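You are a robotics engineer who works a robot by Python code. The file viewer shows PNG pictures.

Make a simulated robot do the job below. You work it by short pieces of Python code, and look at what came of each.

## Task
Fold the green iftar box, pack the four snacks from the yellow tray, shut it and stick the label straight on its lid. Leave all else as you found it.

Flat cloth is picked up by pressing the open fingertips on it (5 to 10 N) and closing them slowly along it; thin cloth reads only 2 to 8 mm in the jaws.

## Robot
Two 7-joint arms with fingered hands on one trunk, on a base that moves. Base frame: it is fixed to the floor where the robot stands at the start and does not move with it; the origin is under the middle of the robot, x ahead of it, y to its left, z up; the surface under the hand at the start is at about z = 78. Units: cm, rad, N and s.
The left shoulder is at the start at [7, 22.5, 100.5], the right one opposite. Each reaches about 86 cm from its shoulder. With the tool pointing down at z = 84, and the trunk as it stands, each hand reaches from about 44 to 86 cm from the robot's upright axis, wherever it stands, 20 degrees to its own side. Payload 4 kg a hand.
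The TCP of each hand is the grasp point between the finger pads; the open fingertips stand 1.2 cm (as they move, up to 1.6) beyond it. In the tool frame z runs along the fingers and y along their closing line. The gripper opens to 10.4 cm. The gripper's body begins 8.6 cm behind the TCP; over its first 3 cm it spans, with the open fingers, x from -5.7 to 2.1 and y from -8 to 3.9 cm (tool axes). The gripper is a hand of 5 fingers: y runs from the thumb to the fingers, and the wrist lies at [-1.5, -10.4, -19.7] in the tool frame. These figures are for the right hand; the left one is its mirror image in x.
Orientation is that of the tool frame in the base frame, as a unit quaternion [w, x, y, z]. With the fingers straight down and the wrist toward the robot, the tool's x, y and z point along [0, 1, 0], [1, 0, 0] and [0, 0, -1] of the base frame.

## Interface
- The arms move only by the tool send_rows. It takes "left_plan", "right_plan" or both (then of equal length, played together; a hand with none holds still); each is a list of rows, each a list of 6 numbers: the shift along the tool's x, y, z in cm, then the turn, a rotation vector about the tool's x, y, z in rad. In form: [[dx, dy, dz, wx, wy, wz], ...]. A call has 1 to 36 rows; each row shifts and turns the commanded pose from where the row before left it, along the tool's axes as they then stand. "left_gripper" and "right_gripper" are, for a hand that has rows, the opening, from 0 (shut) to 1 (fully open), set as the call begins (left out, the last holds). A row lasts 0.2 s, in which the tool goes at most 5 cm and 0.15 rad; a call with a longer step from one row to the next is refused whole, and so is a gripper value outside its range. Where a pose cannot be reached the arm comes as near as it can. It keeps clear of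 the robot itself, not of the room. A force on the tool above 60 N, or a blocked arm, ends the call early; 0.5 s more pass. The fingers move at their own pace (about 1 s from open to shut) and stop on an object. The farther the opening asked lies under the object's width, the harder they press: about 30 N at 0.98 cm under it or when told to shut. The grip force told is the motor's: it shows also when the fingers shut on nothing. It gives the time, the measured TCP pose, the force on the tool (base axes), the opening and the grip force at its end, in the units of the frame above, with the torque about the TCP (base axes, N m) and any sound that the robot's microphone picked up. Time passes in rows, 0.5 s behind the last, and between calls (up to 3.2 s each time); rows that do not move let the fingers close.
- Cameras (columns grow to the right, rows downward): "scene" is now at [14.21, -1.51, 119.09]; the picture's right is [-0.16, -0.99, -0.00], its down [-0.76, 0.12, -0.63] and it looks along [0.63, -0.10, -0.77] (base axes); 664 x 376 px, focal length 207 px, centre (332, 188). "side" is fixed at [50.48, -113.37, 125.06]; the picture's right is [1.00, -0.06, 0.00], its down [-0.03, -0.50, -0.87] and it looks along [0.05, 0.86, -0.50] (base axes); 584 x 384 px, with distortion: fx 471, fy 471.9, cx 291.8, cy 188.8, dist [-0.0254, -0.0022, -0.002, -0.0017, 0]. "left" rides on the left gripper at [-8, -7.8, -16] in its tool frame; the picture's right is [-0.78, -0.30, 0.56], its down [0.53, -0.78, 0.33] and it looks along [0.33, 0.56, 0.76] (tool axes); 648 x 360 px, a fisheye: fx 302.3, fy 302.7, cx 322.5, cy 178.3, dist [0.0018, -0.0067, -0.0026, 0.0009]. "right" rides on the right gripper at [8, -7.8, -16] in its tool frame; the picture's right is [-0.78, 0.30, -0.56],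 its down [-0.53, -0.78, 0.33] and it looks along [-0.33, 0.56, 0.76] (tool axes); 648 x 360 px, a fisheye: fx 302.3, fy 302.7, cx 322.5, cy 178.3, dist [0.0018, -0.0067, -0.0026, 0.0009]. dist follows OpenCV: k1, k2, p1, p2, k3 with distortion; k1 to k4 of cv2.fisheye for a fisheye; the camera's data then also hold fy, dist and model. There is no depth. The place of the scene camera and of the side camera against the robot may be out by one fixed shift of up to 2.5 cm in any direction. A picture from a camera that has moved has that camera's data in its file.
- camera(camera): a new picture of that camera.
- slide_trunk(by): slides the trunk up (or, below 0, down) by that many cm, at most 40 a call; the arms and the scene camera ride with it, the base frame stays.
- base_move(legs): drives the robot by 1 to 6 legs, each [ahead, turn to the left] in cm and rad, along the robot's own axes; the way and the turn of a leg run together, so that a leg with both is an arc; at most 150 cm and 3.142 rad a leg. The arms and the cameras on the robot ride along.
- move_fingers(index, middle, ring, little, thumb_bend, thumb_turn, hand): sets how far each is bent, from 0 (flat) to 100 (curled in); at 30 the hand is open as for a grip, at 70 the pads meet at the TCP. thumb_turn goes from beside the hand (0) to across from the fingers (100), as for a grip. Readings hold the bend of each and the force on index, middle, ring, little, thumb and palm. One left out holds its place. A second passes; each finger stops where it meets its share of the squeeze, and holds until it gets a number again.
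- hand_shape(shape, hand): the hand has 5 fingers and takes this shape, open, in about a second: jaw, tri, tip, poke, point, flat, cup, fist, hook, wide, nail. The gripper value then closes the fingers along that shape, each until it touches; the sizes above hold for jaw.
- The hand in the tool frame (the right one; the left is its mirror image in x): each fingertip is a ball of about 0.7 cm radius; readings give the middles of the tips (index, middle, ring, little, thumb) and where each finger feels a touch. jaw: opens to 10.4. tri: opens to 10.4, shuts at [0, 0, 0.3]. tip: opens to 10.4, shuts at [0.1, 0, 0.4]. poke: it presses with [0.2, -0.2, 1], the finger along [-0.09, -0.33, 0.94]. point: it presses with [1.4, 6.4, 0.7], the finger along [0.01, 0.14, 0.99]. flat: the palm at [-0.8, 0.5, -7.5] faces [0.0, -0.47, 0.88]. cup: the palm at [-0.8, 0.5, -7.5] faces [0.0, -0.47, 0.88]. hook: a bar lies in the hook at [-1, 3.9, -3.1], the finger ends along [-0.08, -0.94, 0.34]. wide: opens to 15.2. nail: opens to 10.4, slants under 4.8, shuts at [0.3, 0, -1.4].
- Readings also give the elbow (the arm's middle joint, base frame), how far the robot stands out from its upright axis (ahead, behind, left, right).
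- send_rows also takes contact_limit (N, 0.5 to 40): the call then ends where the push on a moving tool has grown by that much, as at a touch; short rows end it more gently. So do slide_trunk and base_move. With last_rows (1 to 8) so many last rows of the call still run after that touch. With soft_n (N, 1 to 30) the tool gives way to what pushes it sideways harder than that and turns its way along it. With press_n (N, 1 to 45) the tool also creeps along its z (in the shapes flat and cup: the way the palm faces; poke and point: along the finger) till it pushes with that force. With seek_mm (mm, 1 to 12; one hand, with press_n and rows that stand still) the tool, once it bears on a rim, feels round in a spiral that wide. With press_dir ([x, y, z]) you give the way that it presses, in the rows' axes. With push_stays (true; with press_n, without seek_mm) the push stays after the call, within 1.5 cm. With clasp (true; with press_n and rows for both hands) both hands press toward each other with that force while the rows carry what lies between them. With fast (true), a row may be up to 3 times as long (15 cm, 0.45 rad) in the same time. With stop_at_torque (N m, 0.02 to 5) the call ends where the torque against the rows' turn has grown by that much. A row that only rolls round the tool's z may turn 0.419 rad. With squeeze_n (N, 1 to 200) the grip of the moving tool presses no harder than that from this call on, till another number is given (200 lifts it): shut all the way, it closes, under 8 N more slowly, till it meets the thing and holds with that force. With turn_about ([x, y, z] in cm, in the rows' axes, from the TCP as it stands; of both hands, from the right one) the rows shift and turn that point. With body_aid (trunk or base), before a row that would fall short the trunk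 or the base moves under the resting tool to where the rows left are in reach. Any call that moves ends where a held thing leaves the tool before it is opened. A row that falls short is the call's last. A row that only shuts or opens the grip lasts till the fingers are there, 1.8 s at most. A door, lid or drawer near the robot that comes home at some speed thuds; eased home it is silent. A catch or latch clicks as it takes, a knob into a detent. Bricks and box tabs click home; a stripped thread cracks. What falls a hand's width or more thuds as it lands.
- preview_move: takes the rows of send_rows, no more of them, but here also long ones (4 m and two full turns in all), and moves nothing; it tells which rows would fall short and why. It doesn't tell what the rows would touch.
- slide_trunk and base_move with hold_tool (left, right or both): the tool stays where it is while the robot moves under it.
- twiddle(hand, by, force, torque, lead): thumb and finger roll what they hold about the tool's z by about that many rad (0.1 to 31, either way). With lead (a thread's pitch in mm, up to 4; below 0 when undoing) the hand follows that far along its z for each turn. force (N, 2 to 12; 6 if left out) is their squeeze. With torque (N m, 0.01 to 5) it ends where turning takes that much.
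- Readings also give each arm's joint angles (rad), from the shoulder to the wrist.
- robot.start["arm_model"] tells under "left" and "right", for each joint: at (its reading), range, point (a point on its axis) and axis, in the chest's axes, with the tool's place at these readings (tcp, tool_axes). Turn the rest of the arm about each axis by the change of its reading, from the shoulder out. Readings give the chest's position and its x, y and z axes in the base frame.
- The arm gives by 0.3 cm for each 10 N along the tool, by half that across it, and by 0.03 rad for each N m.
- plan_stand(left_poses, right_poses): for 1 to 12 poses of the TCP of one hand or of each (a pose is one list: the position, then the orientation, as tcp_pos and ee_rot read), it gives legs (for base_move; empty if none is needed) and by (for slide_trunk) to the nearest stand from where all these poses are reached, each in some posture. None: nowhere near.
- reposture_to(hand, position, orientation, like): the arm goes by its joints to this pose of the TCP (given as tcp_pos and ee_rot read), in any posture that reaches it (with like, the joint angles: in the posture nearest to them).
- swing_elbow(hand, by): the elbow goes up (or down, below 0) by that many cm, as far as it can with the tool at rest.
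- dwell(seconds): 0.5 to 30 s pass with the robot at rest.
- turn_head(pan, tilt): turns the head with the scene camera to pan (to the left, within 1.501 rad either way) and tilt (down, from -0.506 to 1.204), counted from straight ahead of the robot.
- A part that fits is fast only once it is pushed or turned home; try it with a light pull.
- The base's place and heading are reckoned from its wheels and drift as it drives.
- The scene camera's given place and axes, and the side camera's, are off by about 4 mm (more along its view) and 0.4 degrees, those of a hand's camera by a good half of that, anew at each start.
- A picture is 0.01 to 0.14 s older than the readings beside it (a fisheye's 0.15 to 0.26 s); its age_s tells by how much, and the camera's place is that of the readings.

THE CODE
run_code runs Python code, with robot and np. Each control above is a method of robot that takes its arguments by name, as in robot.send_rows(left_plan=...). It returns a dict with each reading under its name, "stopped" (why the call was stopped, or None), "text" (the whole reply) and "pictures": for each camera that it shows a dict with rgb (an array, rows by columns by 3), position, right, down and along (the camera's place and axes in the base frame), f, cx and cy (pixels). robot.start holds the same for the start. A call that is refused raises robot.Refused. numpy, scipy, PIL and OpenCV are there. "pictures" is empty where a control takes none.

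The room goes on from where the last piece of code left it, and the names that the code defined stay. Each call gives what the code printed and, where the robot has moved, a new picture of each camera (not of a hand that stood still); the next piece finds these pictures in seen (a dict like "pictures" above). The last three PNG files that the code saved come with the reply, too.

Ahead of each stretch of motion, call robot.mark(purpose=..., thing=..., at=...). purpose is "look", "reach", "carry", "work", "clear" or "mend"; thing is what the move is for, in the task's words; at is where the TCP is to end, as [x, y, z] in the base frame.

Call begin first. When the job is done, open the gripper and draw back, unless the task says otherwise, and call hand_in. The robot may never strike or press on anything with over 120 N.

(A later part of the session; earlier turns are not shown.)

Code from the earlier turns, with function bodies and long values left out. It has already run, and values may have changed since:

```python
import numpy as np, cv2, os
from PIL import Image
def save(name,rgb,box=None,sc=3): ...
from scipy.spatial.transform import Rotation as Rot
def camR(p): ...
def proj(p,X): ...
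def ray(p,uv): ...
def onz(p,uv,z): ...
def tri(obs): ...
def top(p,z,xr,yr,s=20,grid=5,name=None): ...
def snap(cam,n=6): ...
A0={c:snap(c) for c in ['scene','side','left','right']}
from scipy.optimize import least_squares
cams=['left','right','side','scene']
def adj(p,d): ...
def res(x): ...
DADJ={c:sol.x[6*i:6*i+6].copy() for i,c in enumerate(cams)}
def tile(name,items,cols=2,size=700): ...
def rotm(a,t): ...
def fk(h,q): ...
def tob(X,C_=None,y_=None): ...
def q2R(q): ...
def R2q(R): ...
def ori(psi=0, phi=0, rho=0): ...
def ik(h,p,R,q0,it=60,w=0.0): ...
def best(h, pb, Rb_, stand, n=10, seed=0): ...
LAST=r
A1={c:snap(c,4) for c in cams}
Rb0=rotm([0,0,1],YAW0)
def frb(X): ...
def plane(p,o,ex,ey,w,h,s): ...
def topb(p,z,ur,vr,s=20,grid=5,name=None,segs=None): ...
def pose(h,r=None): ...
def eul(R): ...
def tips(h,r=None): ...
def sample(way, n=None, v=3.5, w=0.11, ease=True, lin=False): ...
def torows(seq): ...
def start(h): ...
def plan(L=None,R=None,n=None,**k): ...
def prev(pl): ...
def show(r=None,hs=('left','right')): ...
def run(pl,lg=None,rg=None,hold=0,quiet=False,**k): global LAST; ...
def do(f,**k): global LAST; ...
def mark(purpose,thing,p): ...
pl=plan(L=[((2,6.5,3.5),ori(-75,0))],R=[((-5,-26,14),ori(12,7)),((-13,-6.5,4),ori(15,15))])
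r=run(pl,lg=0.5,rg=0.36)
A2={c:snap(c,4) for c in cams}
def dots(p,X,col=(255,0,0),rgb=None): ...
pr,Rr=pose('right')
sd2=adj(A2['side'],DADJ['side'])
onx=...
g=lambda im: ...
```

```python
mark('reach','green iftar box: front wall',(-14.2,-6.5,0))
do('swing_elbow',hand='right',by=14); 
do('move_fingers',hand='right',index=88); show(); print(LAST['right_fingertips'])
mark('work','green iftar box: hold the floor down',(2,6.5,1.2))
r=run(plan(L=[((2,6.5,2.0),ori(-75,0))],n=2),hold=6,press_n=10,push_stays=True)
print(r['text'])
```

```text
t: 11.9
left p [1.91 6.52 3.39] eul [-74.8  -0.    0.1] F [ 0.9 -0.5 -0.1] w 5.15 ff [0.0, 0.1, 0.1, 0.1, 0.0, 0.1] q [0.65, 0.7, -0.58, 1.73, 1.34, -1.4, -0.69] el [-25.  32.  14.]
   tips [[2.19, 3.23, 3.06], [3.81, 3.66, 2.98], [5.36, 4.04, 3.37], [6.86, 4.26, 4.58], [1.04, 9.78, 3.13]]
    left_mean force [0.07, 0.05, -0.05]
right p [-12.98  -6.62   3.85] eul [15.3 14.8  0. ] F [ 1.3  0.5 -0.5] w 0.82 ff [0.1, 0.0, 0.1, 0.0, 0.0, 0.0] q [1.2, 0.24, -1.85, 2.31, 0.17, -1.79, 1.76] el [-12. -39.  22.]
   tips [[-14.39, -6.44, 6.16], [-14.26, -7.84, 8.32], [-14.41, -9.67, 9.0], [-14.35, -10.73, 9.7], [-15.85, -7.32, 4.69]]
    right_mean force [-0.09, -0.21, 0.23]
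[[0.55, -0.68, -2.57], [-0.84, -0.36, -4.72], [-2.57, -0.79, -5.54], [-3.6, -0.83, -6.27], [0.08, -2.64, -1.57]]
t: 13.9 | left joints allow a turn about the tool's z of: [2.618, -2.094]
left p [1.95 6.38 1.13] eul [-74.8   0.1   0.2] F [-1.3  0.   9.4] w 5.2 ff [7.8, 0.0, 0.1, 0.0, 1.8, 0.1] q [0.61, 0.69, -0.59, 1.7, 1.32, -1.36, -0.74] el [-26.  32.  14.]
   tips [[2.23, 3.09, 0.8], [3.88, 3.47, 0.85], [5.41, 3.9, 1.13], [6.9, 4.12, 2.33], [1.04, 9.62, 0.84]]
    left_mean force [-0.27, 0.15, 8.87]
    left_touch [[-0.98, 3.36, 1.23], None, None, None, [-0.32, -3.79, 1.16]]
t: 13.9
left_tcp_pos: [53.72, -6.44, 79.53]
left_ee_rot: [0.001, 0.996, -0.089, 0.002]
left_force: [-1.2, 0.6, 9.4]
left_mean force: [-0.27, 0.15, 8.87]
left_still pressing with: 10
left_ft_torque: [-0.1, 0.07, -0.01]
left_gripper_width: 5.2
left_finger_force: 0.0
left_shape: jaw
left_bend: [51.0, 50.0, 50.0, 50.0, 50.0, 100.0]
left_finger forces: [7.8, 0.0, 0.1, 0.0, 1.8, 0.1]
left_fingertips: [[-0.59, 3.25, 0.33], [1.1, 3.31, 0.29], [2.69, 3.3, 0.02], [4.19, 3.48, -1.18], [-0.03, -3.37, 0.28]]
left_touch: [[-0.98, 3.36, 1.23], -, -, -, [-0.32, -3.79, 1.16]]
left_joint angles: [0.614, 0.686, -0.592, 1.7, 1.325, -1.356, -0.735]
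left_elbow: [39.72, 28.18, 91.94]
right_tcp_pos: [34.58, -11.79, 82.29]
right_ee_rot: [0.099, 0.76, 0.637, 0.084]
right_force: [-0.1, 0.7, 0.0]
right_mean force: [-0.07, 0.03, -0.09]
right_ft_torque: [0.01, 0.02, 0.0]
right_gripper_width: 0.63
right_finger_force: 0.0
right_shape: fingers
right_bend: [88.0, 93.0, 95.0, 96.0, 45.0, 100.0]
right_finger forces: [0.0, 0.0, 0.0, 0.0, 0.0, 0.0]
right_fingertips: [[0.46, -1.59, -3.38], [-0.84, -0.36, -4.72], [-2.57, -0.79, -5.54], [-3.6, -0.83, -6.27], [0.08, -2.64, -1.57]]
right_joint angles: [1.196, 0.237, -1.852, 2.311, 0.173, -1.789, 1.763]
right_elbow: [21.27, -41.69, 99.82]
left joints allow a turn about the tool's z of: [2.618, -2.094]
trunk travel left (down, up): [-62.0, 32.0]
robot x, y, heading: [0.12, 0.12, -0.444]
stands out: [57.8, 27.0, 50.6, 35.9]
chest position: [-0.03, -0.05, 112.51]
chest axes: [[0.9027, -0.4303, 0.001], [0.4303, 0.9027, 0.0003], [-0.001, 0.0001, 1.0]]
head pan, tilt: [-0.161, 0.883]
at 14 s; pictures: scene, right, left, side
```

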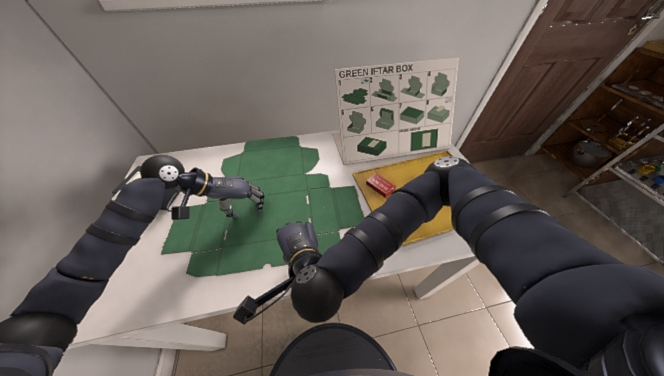

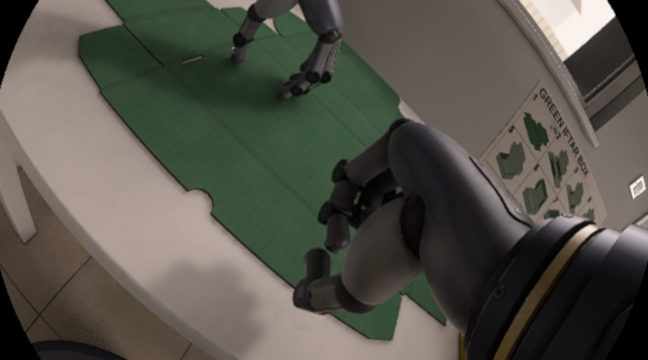

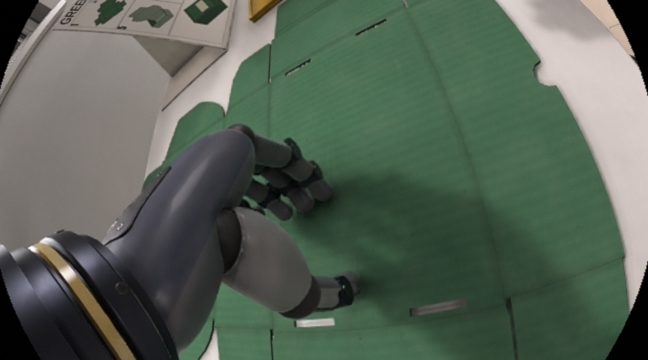

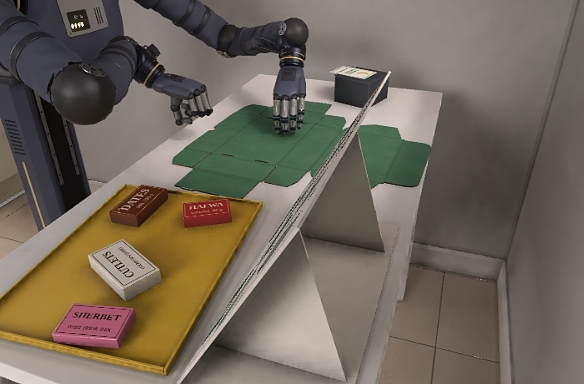

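```python
mark('reach','green iftar box: front wall',(-14.2,-6.5,-1))
Rf=ori(6,-2)
pl=plan(R=[((-14.3,-6.5,0.0),Rf)]); prev(pl)
r=run(pl)
r=run(plan(R=[((-14.3,-6.5,-0.1),Rf)],n=1),hold=5,press_n=3); print(r['right_fingertips'])
tile('a.png',[(g(snap('side',3)['rgb']),(165,95,235,165)),(g(snap('right',2)['rgb']),(260,210,380,330))])
```

```text
4 rows; every row is in reach
right fingertips at the last pose, as now bent (base frame): [[32.2, -10.3, 81.8], [33.1, -11.9, 83.0], [32.2, -13.4, 83.8], [31.7, -14.4, 84.5], [31.0, -10.2, 79.9]]
t: 15.9 | right joints allow a turn about the tool's z of: [1.222, -1.396]
right p [-14.34  -6.52  -0.16] eul [ 6.4 -2.1  0.1] F [-0.4  0.1  0.5] w 0.63 ff [0.0, 0.0, 0.0, 0.0, 0.1, 0.0] q [1.09, 0.22, -1.71, 2.16, 0.45, -1.78, 1.77] el [-14. -39.  19.]
   tips [[-15.85, -6.23, 3.28], [-14.44, -7.38, 4.57], [-14.64, -9.15, 5.4], [-14.54, -10.18, 6.13], [-16.92, -6.73, 1.5]]
t: 17.4 | right joints allow a turn about the tool's z of: [1.222, -1.396]
right p [-14.2   -6.69  -0.84] eul [ 6.4 -2.1  0.1] F [ 0.7 -0.2  0.4] w 0.63 ff [0.1, 0.0, 0.1, 0.0, 0.0, 0.1] q [1.08, 0.22, -1.72, 2.15, 0.44, -1.77, 1.77] el [-14. -39.  19.]
   tips [[-15.71, -6.4, 2.6], [-14.29, -7.55, 3.89], [-14.5, -9.31, 4.72], [-14.4, -10.34, 5.45], [-16.77, -6.9, 0.82]]
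    right_mean force [0.24, -0.11, -0.04]
[[0.46, -1.59, -3.38], [-0.84, -0.36, -4.72], [-2.57, -0.79, -5.54], [-3.6, -0.83, -6.27], [0.08, -2.64, -1.57]]
at 17 s; pictures: scene, right, side, a.png
```

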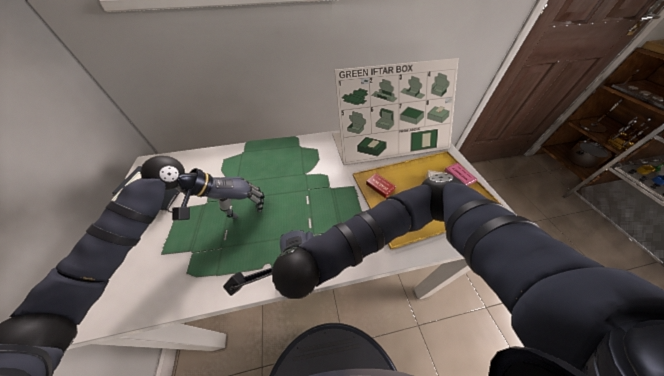

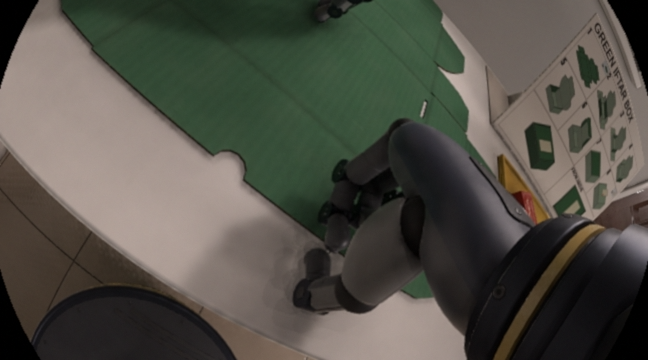

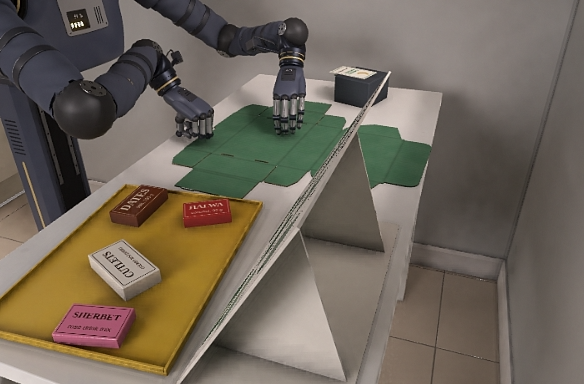

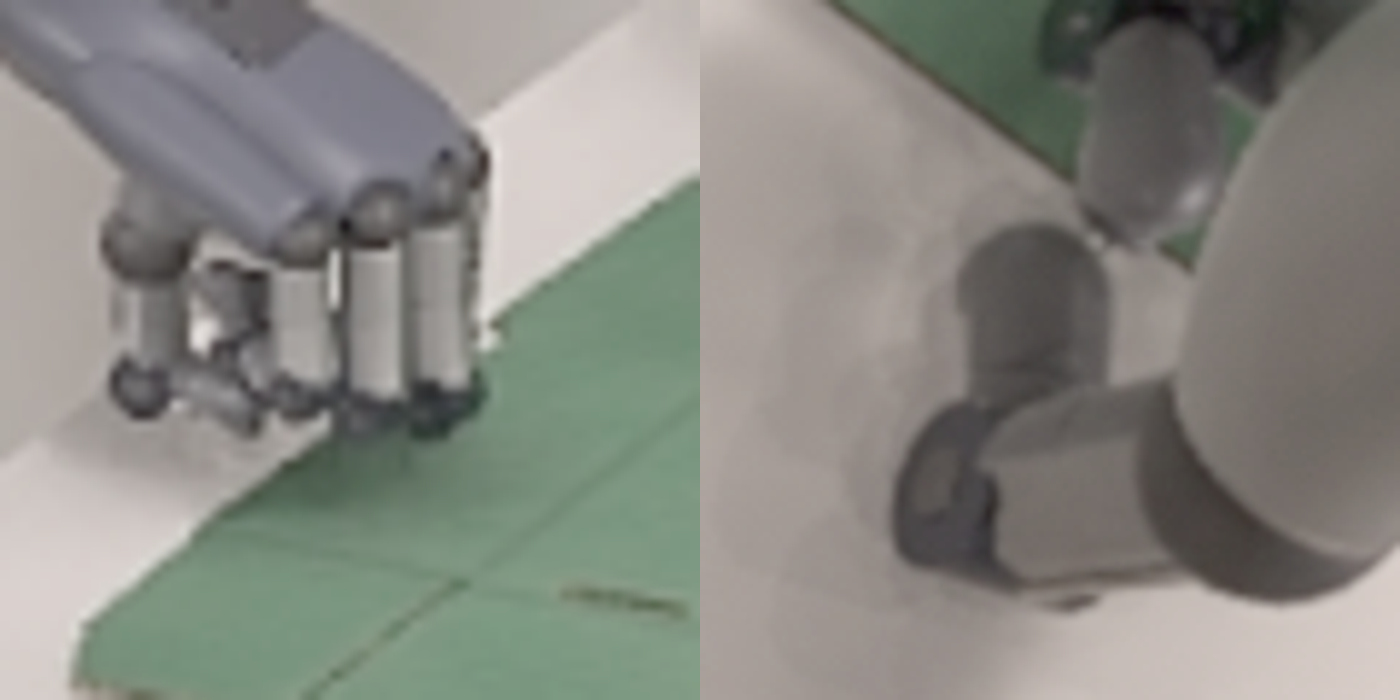

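```python
mark('work','green iftar box: front wall',(-12.8,-6.6,-1.1))
def rel(h,steps,R=None):
    # rows from box-frame shifts, orientation unchanged
    p,Q=start(h); seq=[(p,Q)]
    for d in steps: p=p+np.array(d,float); seq.append((p,Q))
    return {h:seq}
r=run(rel('right',[(0,0,0)]*5+[(0.2,0,0)]*7),hold=2,press_n=3); print(r['right_fingertips']); show(r,['left'])
tile('a.png',[(g(snap('side',3)['rgb']),(165,95,235,165)),(g(snap('right',2)['rgb']),(260,210,380,330))])
```

```text
t: 20.6 | right joints allow a turn about the tool's z of: [1.222, -1.396]
right p [-12.99  -6.62  -1.15] eul [ 6.3 -2.1  0.2] F [-2.5  0.4  3. ] w 0.64 ff [0.0, 0.0, 0.0, 0.0, 3.8, 0.0] q [1.08, 0.23, -1.72, 2.11, 0.44, -1.73, 1.74] el [-14. -39.  19.]
   tips [[-14.49, -6.34, 2.29], [-13.08, -7.5, 3.58], [-13.29, -9.26, 4.41], [-13.19, -10.29, 5.13], [-15.59, -6.74, 0.42]]
    right_mean force [-2.06, 1.09, 2.81]
    right_touch [None, None, None, None, [-0.08, -2.38, -0.71]]
[[0.46, -1.59, -3.38], [-0.84, -0.36, -4.72], [-2.57, -0.79, -5.54], [-3.6, -0.83, -6.27], [0.18, -2.65, -1.47]]
t: 20.6 | right joints allow a turn about the tool's z of: [1.222, -1.396]
left p [1.95 6.33 1.17] eul [-75.    0.5   0.5] F [-0.7 -0.7 11.8] w 5.12 ff [3.7, 0.7, 0.0, 0.1, 7.2, 0.0] q [0.61, 0.69, -0.59, 1.7, 1.33, -1.35, -0.74] el [-26.  31.  14.]
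   tips [[2.25, 3.0, 0.78], [3.88, 3.39, 0.81], [5.41, 3.84, 1.2], [6.89, 4.06, 2.42], [1.01, 9.64, 0.87]]
    left_mean force [0.25, -0.2, 9.56]
    left_touch [[-1.01, 3.47, 1.18], [0.72, 3.15, 1.25], None, None, [-0.41, -3.81, 1.17]]
at 21 s; pictures: scene, right, side, a.png
```

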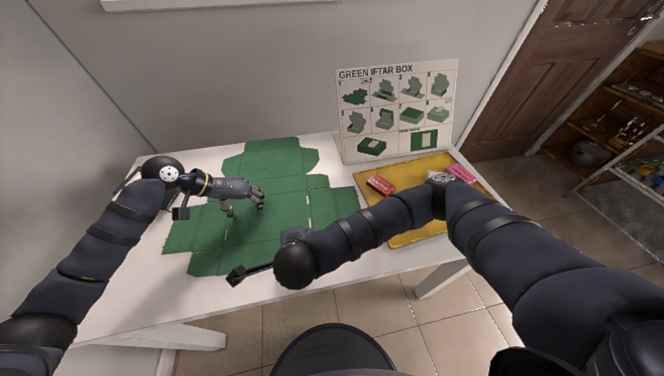

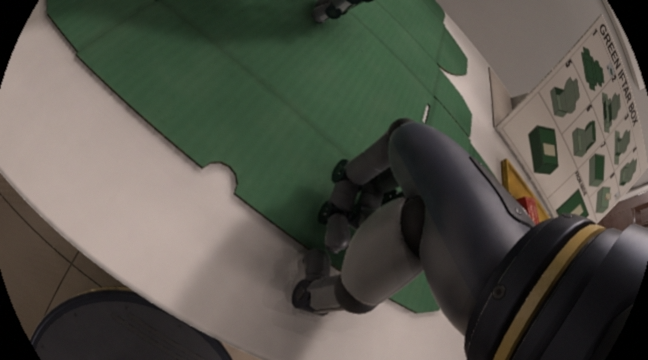

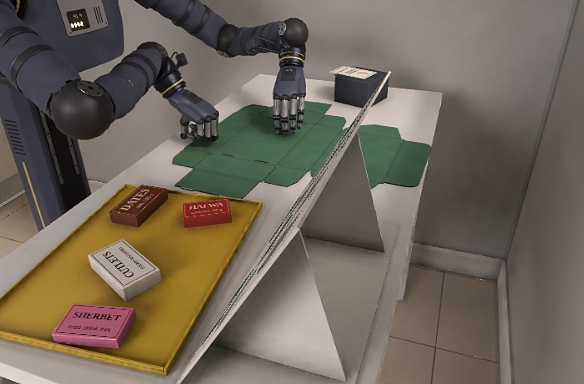

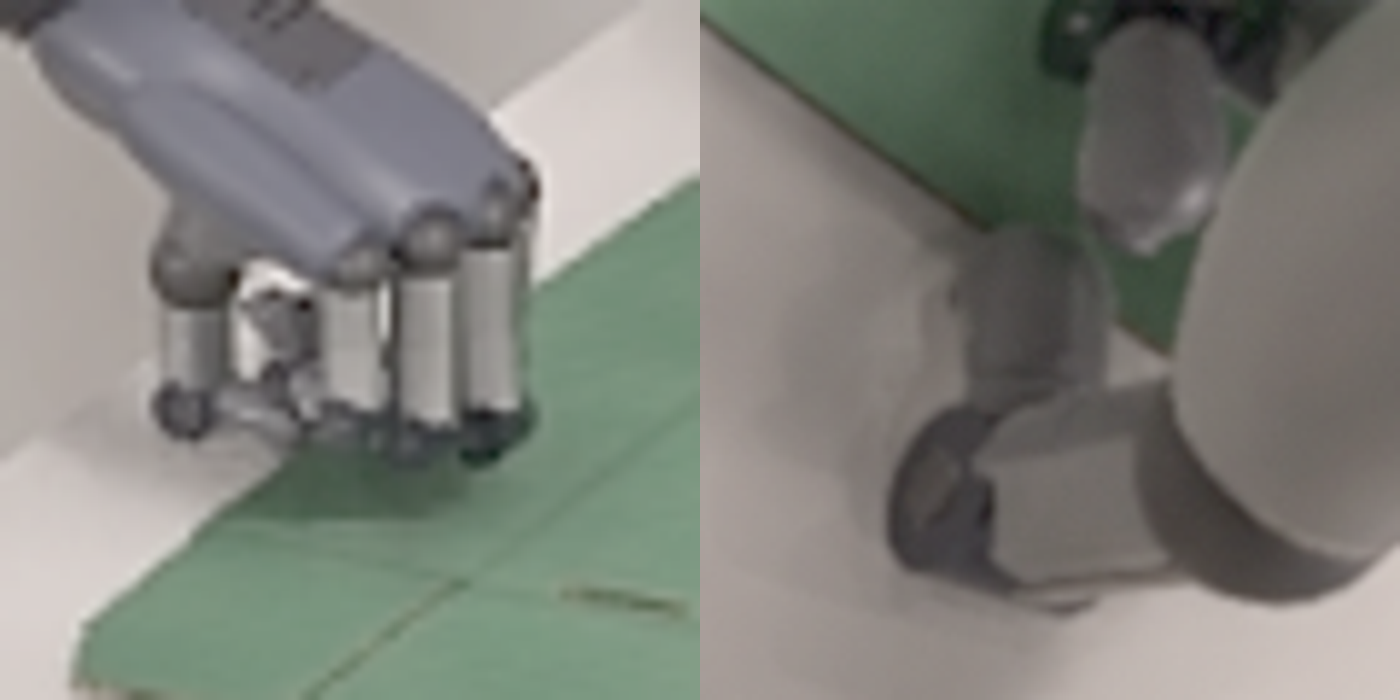

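```python
r=run(rel('right',[(0.15,0,0)]*6),hold=2,press_n=3); print(r['right_fingertips']); show(r,['left'])
tile('a.png',[(g(snap('side',3)['rgb']),(165,95,235,165)),(g(snap('right',2)['rgb']),(260,210,380,330))])
```

```text
t: 22.7 | right joints allow a turn about the tool's z of: [1.222, -1.396]
right p [-12.1   -6.5   -1.25] eul [ 6.4 -2.3  0.2] F [-4.1 -0.5  2.3] w 0.75 ff [0.0, 0.0, 0.0, 0.0, 5.4, 0.0] q [1.09, 0.24, -1.7, 2.1, 0.45, -1.71, 1.72] el [-14. -39.  19.]
   tips [[-13.59, -6.22, 2.19], [-12.17, -7.37, 3.48], [-12.38, -9.14, 4.31], [-12.27, -10.16, 5.04], [-14.8, -6.73, 0.4]]
    right_mean force [-5.04, 0.96, 3.08]
    right_touch [None, None, None, None, [-0.19, -2.25, -0.79]]
[[0.46, -1.59, -3.38], [-0.84, -0.36, -4.72], [-2.57, -0.79, -5.54], [-3.6, -0.83, -6.27], [0.08, -2.77, -1.54]]
t: 22.7 | right joints allow a turn about the tool's z of: [1.222, -1.396]
left p [1.93 6.36 1.14] eul [-74.7   0.1   0.5] F [-1.3  0.   9.6] w 5.22 ff [4.4, 0.0, 0.1, 0.0, 5.7, 0.1] q [0.61, 0.68, -0.59, 1.7, 1.32, -1.35, -0.74] el [-26.  32.  14.]
   tips [[2.24, 3.03, 0.72], [3.9, 3.52, 0.74], [5.39, 3.88, 1.15], [6.88, 4.1, 2.36], [0.98, 9.7, 0.85]]
    left_mean force [1.21, 0.39, 9.21]
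    left_touch [[-0.96, 3.4, 1.19], None, None, None, [-0.49, -3.79, 1.2]]
at 23 s; pictures: scene, right, side, a.png
```

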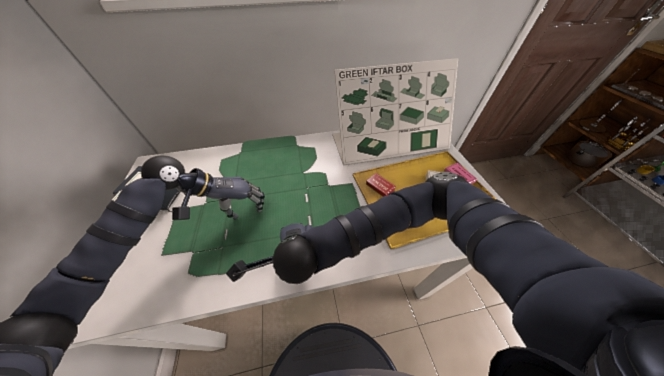

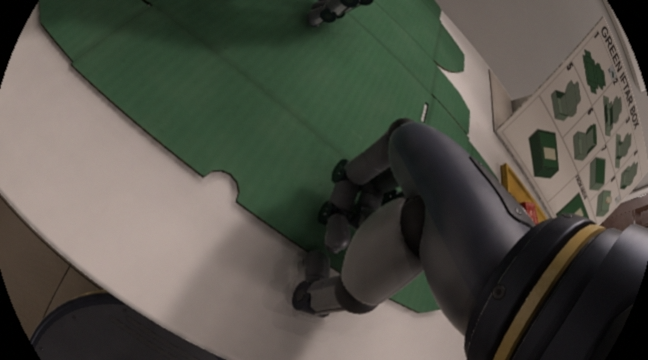

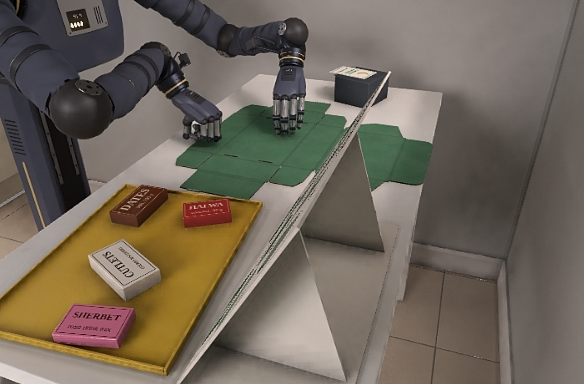

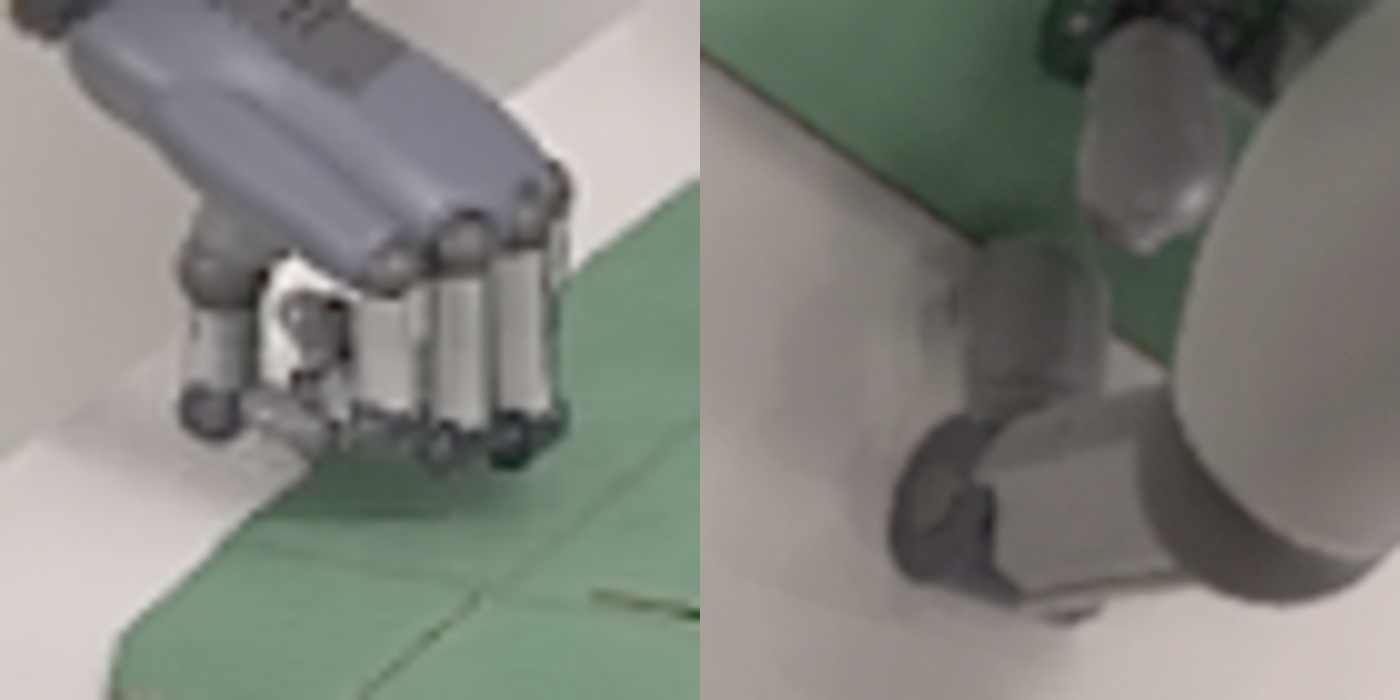

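```python
mark('work','green iftar box: front wall',(-11.6,-6.5,0.6))
r=run(rel('right',[(0.04,0,0.12)]*3+[(0.06,0,0.3)]*5),hold=2); print(r['right_fingertips']); show(r,['left'])
tile('a.png',[(g(snap('side',3)['rgb']),(165,95,255,185)),(g(snap('right',2)['rgb']),(260,210,380,330))])
```

```text
t: 25.6 | right joints allow a turn about the tool's z of: [1.222, -1.396]
right p [-11.48  -6.72   0.69] eul [ 6.3 -2.1  0.1] F [0.3 0.4 0. ] w 0.67 ff [0.0, 0.0, 0.0, 0.0, 0.0, 0.1] q [1.11, 0.24, -1.66, 2.11, 0.48, -1.73, 1.7] el [-13. -39.  20.]
   tips [[-12.99, -6.42, 4.13], [-11.58, -7.58, 5.42], [-11.79, -9.34, 6.25], [-11.69, -10.37, 6.98], [-14.1, -6.74, 2.31]]
    right_mean force [0.29, 0.24, -0.14]
[[0.46, -1.59, -3.38], [-0.84, -0.36, -4.72], [-2.57, -0.79, -5.54], [-3.6, -0.83, -6.27], [0.27, -2.66, -1.52]]
t: 25.6 | right joints allow a turn about the tool's z of: [1.222, -1.396]
left p [2.04 6.36 1.13] eul [-74.7   0.4   0.5] F [ 1.9  0.4 10.2] w 5.3 ff [6.1, 0.0, 0.0, 0.0, 3.9, 0.0] q [0.61, 0.69, -0.59, 1.7, 1.32, -1.35, -0.74] el [-26.  32.  14.]
   tips [[2.35, 3.04, 0.73], [4.01, 3.52, 0.75], [5.5, 3.89, 1.16], [6.98, 4.12, 2.37], [1.16, 9.7, 0.87]]
    left_mean force [0.1, -0.66, 9.25]
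    left_touch [[-0.95, 3.57, 1.18], None, None, None, [-0.41, -3.86, 1.01]]
at 26 s; pictures: scene, right, side, a.png
```

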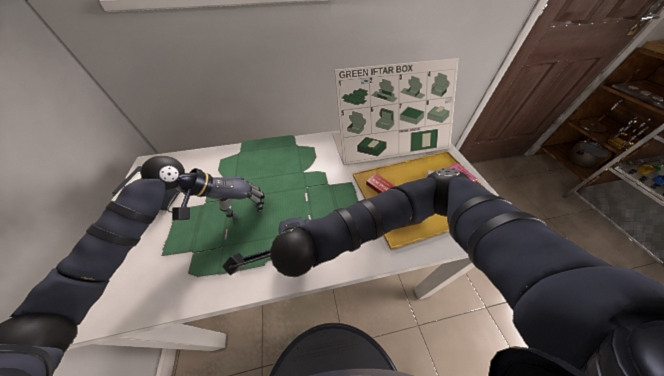

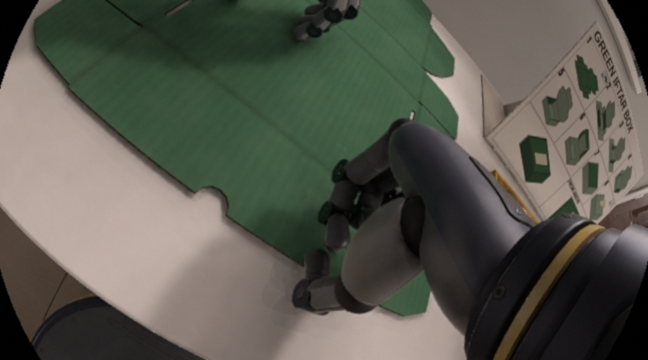

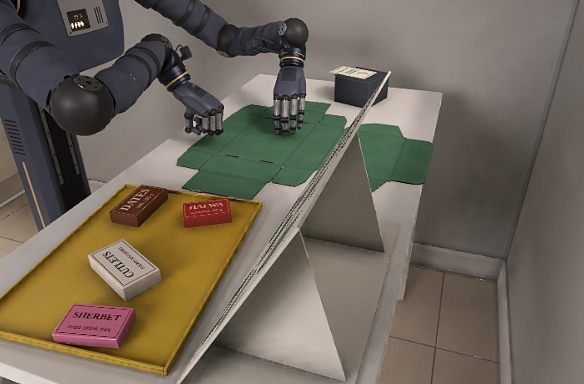

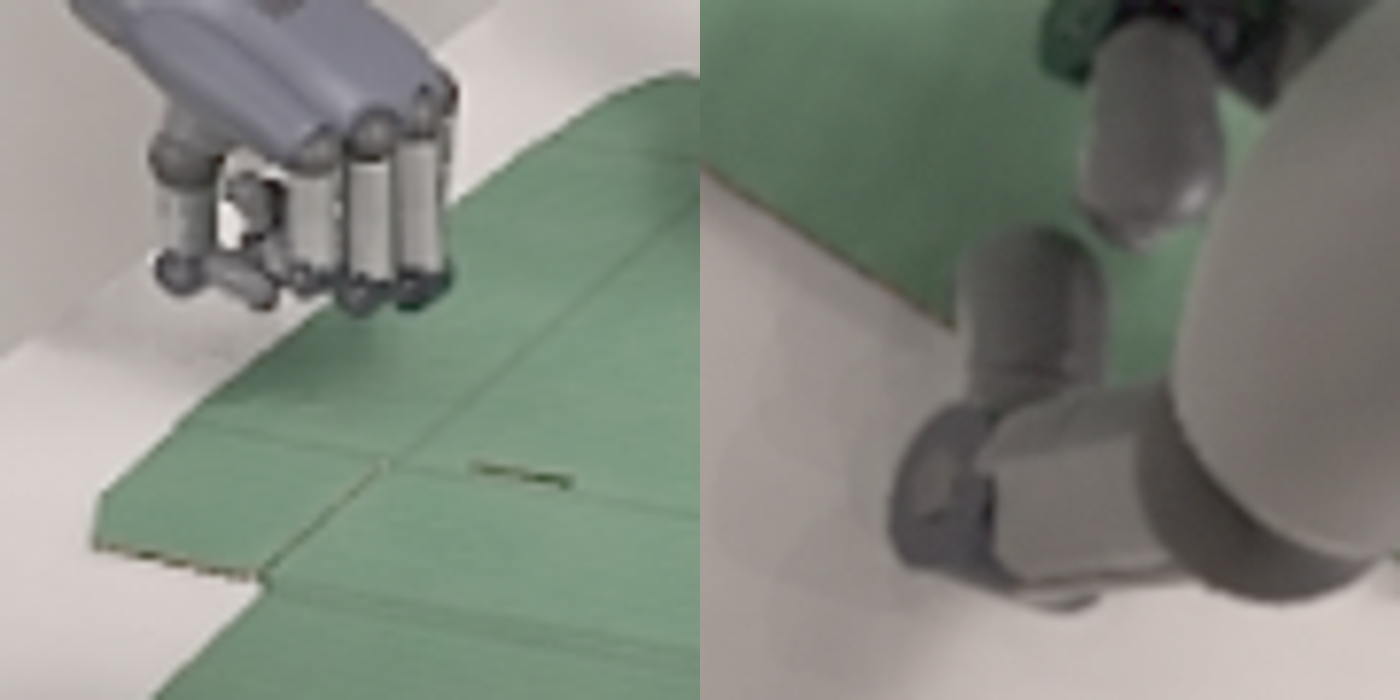

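```python
from scipy.ndimage import map_coordinates, gaussian_filter
ZT=-0.05  # top of the flat card in my box frame
def mir(P_,su=1,sv=1): return [(su*u,sv*v) for u,v in P_]
ear=[(8.1,11.95),(8.1,18.95),(8.4,19.25),(13.2,19.25),(14.5,16.8),(14.85,11.95)]
flap=[(15.25,11.15),(15.6,12.3),(16.4,13.5),(17.8,14.9),(19.5,16.1),(21.7,17.37),(27.4,17.35),(29.6,11.15)]
PAN={'base':(None,None,[(-7.87,-12.2),(-7.87,12.2),(7.87,12.2),(7.87,-12.2)]),
 'front':('base',((-7.87,0),(0,1)),[(-7.87,11.95),(-15.07,11.95),(-15.07,1.1),(-14.3,0.8),(-14,0),(-14.3,-0.8),(-15.07,-1.1),(-15.07,-11.95),(-7.87,-11.95)]),
 'back':('base',((7.87,0),(0,-1)),[(7.87,11.95),(15.1,11.95),(15.1,-11.95),(7.87,-11.95)]),
 'lid':('back',((15.1,0),(0,-1)),[(15.1,11.15),(30.3,11.15),(30.3,-11.15),(15.1,-11.15)]),
 'tuck':('lid',((30.3,0),(0,-1)),[(30.3,10.6),(35.2,10.2),(36.2,9.7),(36.6,8.7),(36.6,-8.7),(36.2,-9.7),(35.2,-10.2),(30.3,-10.6)])}
for S,sv in (('L',1),('R',-1)):
    PAN['eF'+S]=('front',((0,sv*11.95),(sv,0)),mir(ear,-1,sv)); PAN['eB'+S]=('back',((0,sv*11.95),(sv,0)),mir(ear,1,sv))
    PAN['out'+S]=('base',((0,sv*12.2),(sv,0)),mir([(7.87,12.2),(7.87,19.45),(-7.87,19.45),(-7.87,12.2)],1,sv))
    PAN['top'+S]=('out'+S,((0,sv*19.45),(sv,0)),mir([(7.5,19.45),(7.47,20.2),(-7.47,20.2),(-7.5,19.45)],1,sv))
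    PAN['in'+S]=('top'+S,((0,sv*20.2),(sv,0)),mir([(7.47,20.2),(7.2,27.15),(-7.2,27.15),(-7.47,20.2)],1,sv))
    PAN['fl'+S]=('lid',((0,sv*11.15),(sv,0)),mir(flap,1,sv))
def frames(st):
    T={'base':(rotm([0,0,1],np.radians(st.get('yaw',0)))@rotm([1,0,0],np.radians(st.get('rx',0)))@rotm([0,1,0],np.radians(st.get('ry',0))),np.array([st.get('u',0),st.get('v',0),ZT+st.get('z',0)]))}
    for n,(par,hg,_) in PAN.items():
        if par:
            Rp,tp=T[par]; o=np.array([*hg[0],-0.1]); Rh=rotm([*hg[1],0],np.radians(st.get(n,0))); T[n]=(Rp@Rh,tp+Rp@(o-Rh@o))
    return T
def pp(st,n,uv,w=0,T=None):
    R,t=(T or frames(st))[n]; uv=np.atleast_2d(np.array(uv,float)); return np.c_[uv,np.full(len(uv),w)]@R.T+t
def overlay(p,st,sc=2,box=None,only=None,gam=True,pts=None):
    rgb=g(p['rgb']) if gam else p['rgb']; H,W=rgb.shape[:2]; box=box or (0,0,W,H)
    im=np.array(Image.fromarray(rgb).crop(box).resize((int((box[2]-box[0])*sc),int((box[3]-box[1])*sc)),Image.BICUBIC)); T=frames(st)
    for n,(par,hg,poly) in PAN.items():
        if only and n not in only: continue
        Q=np.array(poly+[poly[0]]); Q=np.vstack([np.linspace(a,b,max(2,int(np.linalg.norm(b-a)*1.5))) for a,b in zip(Q[:-1],Q[1:])])
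        X=frb(pp(st,n,Q,T=T)); ok=((X-p['position'])@np.array(p['along']))>2
        for u,v in ((proj(p,X)-box[:2])*sc)[ok]:
            if abs(u)<5000 and abs(v)<5000: cv2.circle(im,(int(u),int(v)),1,(255,60,60),-1)
    if pts is not None:
        for u,v in (proj(p,frb(pts))-box[:2])*sc: cv2.circle(im,(int(u),int(v)),3,(0,255,255),-1)
    return im
# straight free edges used for fitting: panel, a, b
EDG=[('front',(-15.07,11.5),(-15.07,1.6)),('front',(-15.07,-1.6),(-15.07,-11.5))]
for S,sv in (('L',1),('R',-1)):
    for F,su in (('F',-1),('B',1)):
        EDG+=[('e'+F+S,(su*8.8,sv*19.25),(su*12.9,sv*19.25)),('e'+F+S,(su*14.53,sv*16.4),(su*14.8,sv*12.7)),('in'+S,(su*7.46,sv*20.6),(su*7.21,sv*26.8))]
    EDG+=[('in'+S,(-2,sv*27.15),(2,sv*27.15)),('fl'+S,(22.1,sv*17.37),(27,sv*17.35)),('fl'+S,(27.55,sv*16.9),(29.4,sv*11.7))]
def findedges(p,st,edges,rng=5,T=None):
    T=T or frames(st); im=p['rgb'].astype(float); lum=gaussian_filter(im[...,0],0.6); gr=gaussian_filter((im[...,1]-im[...,0])/(im.sum(2)+10),0.8); H,W=lum.shape; out=[]
    for n,a,b in edges:
        a=np.array(a);b=np.array(b); cen=np.mean(PAN[n][2],0); d=(b-a)/np.linalg.norm(b-a); nn=np.array([-d[1],d[0]]); nn*=np.sign(nn@(a-cen))
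        for q in np.linspace(a,b,max(3,int(np.linalg.norm(b-a)*1.2))):
            X=frb(pp(st,n,[q,q+0.2*d,q+0.2*nn],T=T))
            if (X[0]-p['position'])@np.array(p['along'])<4: continue
            u=proj(p,X); t=u[1]-u[0]; t/=np.linalg.norm(t); m=np.array([-t[1],t[0]]); m*=np.sign(m@(u[2]-u[0]))
            if not(8<u[0,0]<W-8 and 8<u[0,1]<H-8): continue
            ss=np.arange(-rng-3,rng+3.01,0.25); c=u[0]+ss[:,None]*m-0.5
            L=map_coordinates(lum,[c[:,1],c[:,0]],order=1); G=map_coordinates(gr,[c[:,1],c[:,0]],order=1); dL=np.gradient(L); dL[:12]=0; dL[-12:]=0; i=np.argmax(dL)
            if i<13 or i>len(ss)-14 or G[i-12]<0.05 or G[i+12]>0.01 or L[i+10]<L[i-10]+40: continue
            w=np.clip(dL[i-4:i+5],0,None); s0=(w*ss[i-4:i+5]).sum()/w.sum()
            # the silhouette is the card's lower edge where the edge face is seen
            cam=T[n][0].T@(tob(p['position'])-T[n][1]); face=(cam[:2]-q)@nn>0
            out.append((n,q,(-0.2 if face else 0) if cam[2]>0 else (0 if face else -0.2),u[0]+s0*m,m))
    return out
def eres(p,st,E,T=None):
    T=T or frames(st)
    if not E: return np.zeros(0)
    X=np.array([T[n][0]@np.r_[q,w]+T[n][1] for n,q,w,_,_ in E]); u=proj(p,frb(X))
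    return ((u-np.array([e[3] for e in E]))*np.array([e[4] for e in E])).sum(1)
def cadj(p,d):
    q=dict(p); R=camR(p); q['right'],q['down'],q['along']=Rot.from_rotvec(d[3:]).as_matrix()@R; q['position']=np.array(p['position'])+R.T@d[:3]; return q
x=np.zeros(30); 
for i,c in enumerate(cams): x[6*i:6*i+6]=np.r_[camR(A0[c])@DADJ[c][:3],DADJ[c][3:]]*(i>=2)
x[24:30]=[0.35,0.5,0,0.2,0.35,0]
sets=[(A0,0,['left','right','scene']),(A1,1,cams),(A2,1,cams)]
stof=lambda x,e:dict(u=x[24+3*e],v=x[25+3*e],yaw=x[26+3*e])
for it in range(4):
    EE=[(A[c],cams.index(c),e,findedges(cadj(A[c],x[6*cams.index(c):][:6]),stof(x,e),EDG,rng=7 if it<2 else 3)) for A,e,cs in sets for c in cs]
    def res(x):
        r=[eres(cadj(p,x[6*i:6*i+6]),stof(x,e),E)/0.5 for p,i,e,E in EE]
        r+=[np.r_[x[6*i:6*i+3]/(0.25 if i<2 else 1.5),x[6*i+3:6*i+6]/(0.004 if i<2 else 0.008)] for i in range(4)]
        return np.concatenate(r)
    so=least_squares(res,x,loss='soft_l1'); x=so.x
    print([(len(E),round(float(np.sqrt(np.mean(eres(cadj(p,x[6*i:6*i+6]),stof(x,e),E)**2))),2)) for p,i,e,E in EE])
CAL={c:x[6*i:6*i+6].copy() for i,c in enumerate(cams)}
for c in cams: print(c,CAL[c].round(4))
print(x[24:].round(2)); ST=stof(x,1)
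Image.fromarray(np.vstack([overlay(cadj(A2[c],CAL[c]),ST) for c in ['left','right']])).save('a.png')
Image.fromarray(np.vstack([overlay(cadj(A0[c],CAL[c]),stof(x,0)) for c in ['left','right']])).save('b.png')
```

```text
[(40, 0.91), (42, 0.77), (109, 0.4), (51, 0.85), (40, 0.66), (96, 0.45), (107, 0.23), (50, 0.69), (57, 1.22), (88, 0.46), (94, 0.24)]
[(40, 0.78), (43, 0.77), (108, 0.42), (51, 0.89), (41, 0.48), (96, 0.19), (106, 0.22), (50, 0.69), (60, 1.2), (88, 0.18), (93, 0.24)]
[(40, 0.74), (43, 0.84), (108, 0.41), (51, 0.84), (41, 0.45), (96, 0.19), (106, 0.22), (50, 0.71), (58, 0.79), (88, 0.19), (93, 0.25)]
[(40, 0.73), (43, 0.84), (108, 0.41), (51, 0.83), (41, 0.48), (96, 0.19), (106, 0.23), (49, 0.69), (56, 0.78), (88, 0.19), (93, 0.24)]
left [ 0.2031  0.1707  0.5532 -0.0051  0.0049 -0.0026]
right [-0.353  -0.6133 -0.2274  0.0096  0.0035 -0.0043]
side [-7.9610e-01  1.0282e+00  7.0790e-01  3.0000e-03  1.0000e-03 -6.0000e-03]
scene [ 7.3300e-02  1.6770e-01  1.7249e+00 -3.3000e-03  1.3000e-03 -6.9000e-03]
[ 0.34  0.96 -0.19  0.45  0.38 -0.52]
at 26 s; pictures: a.png, b.png
```

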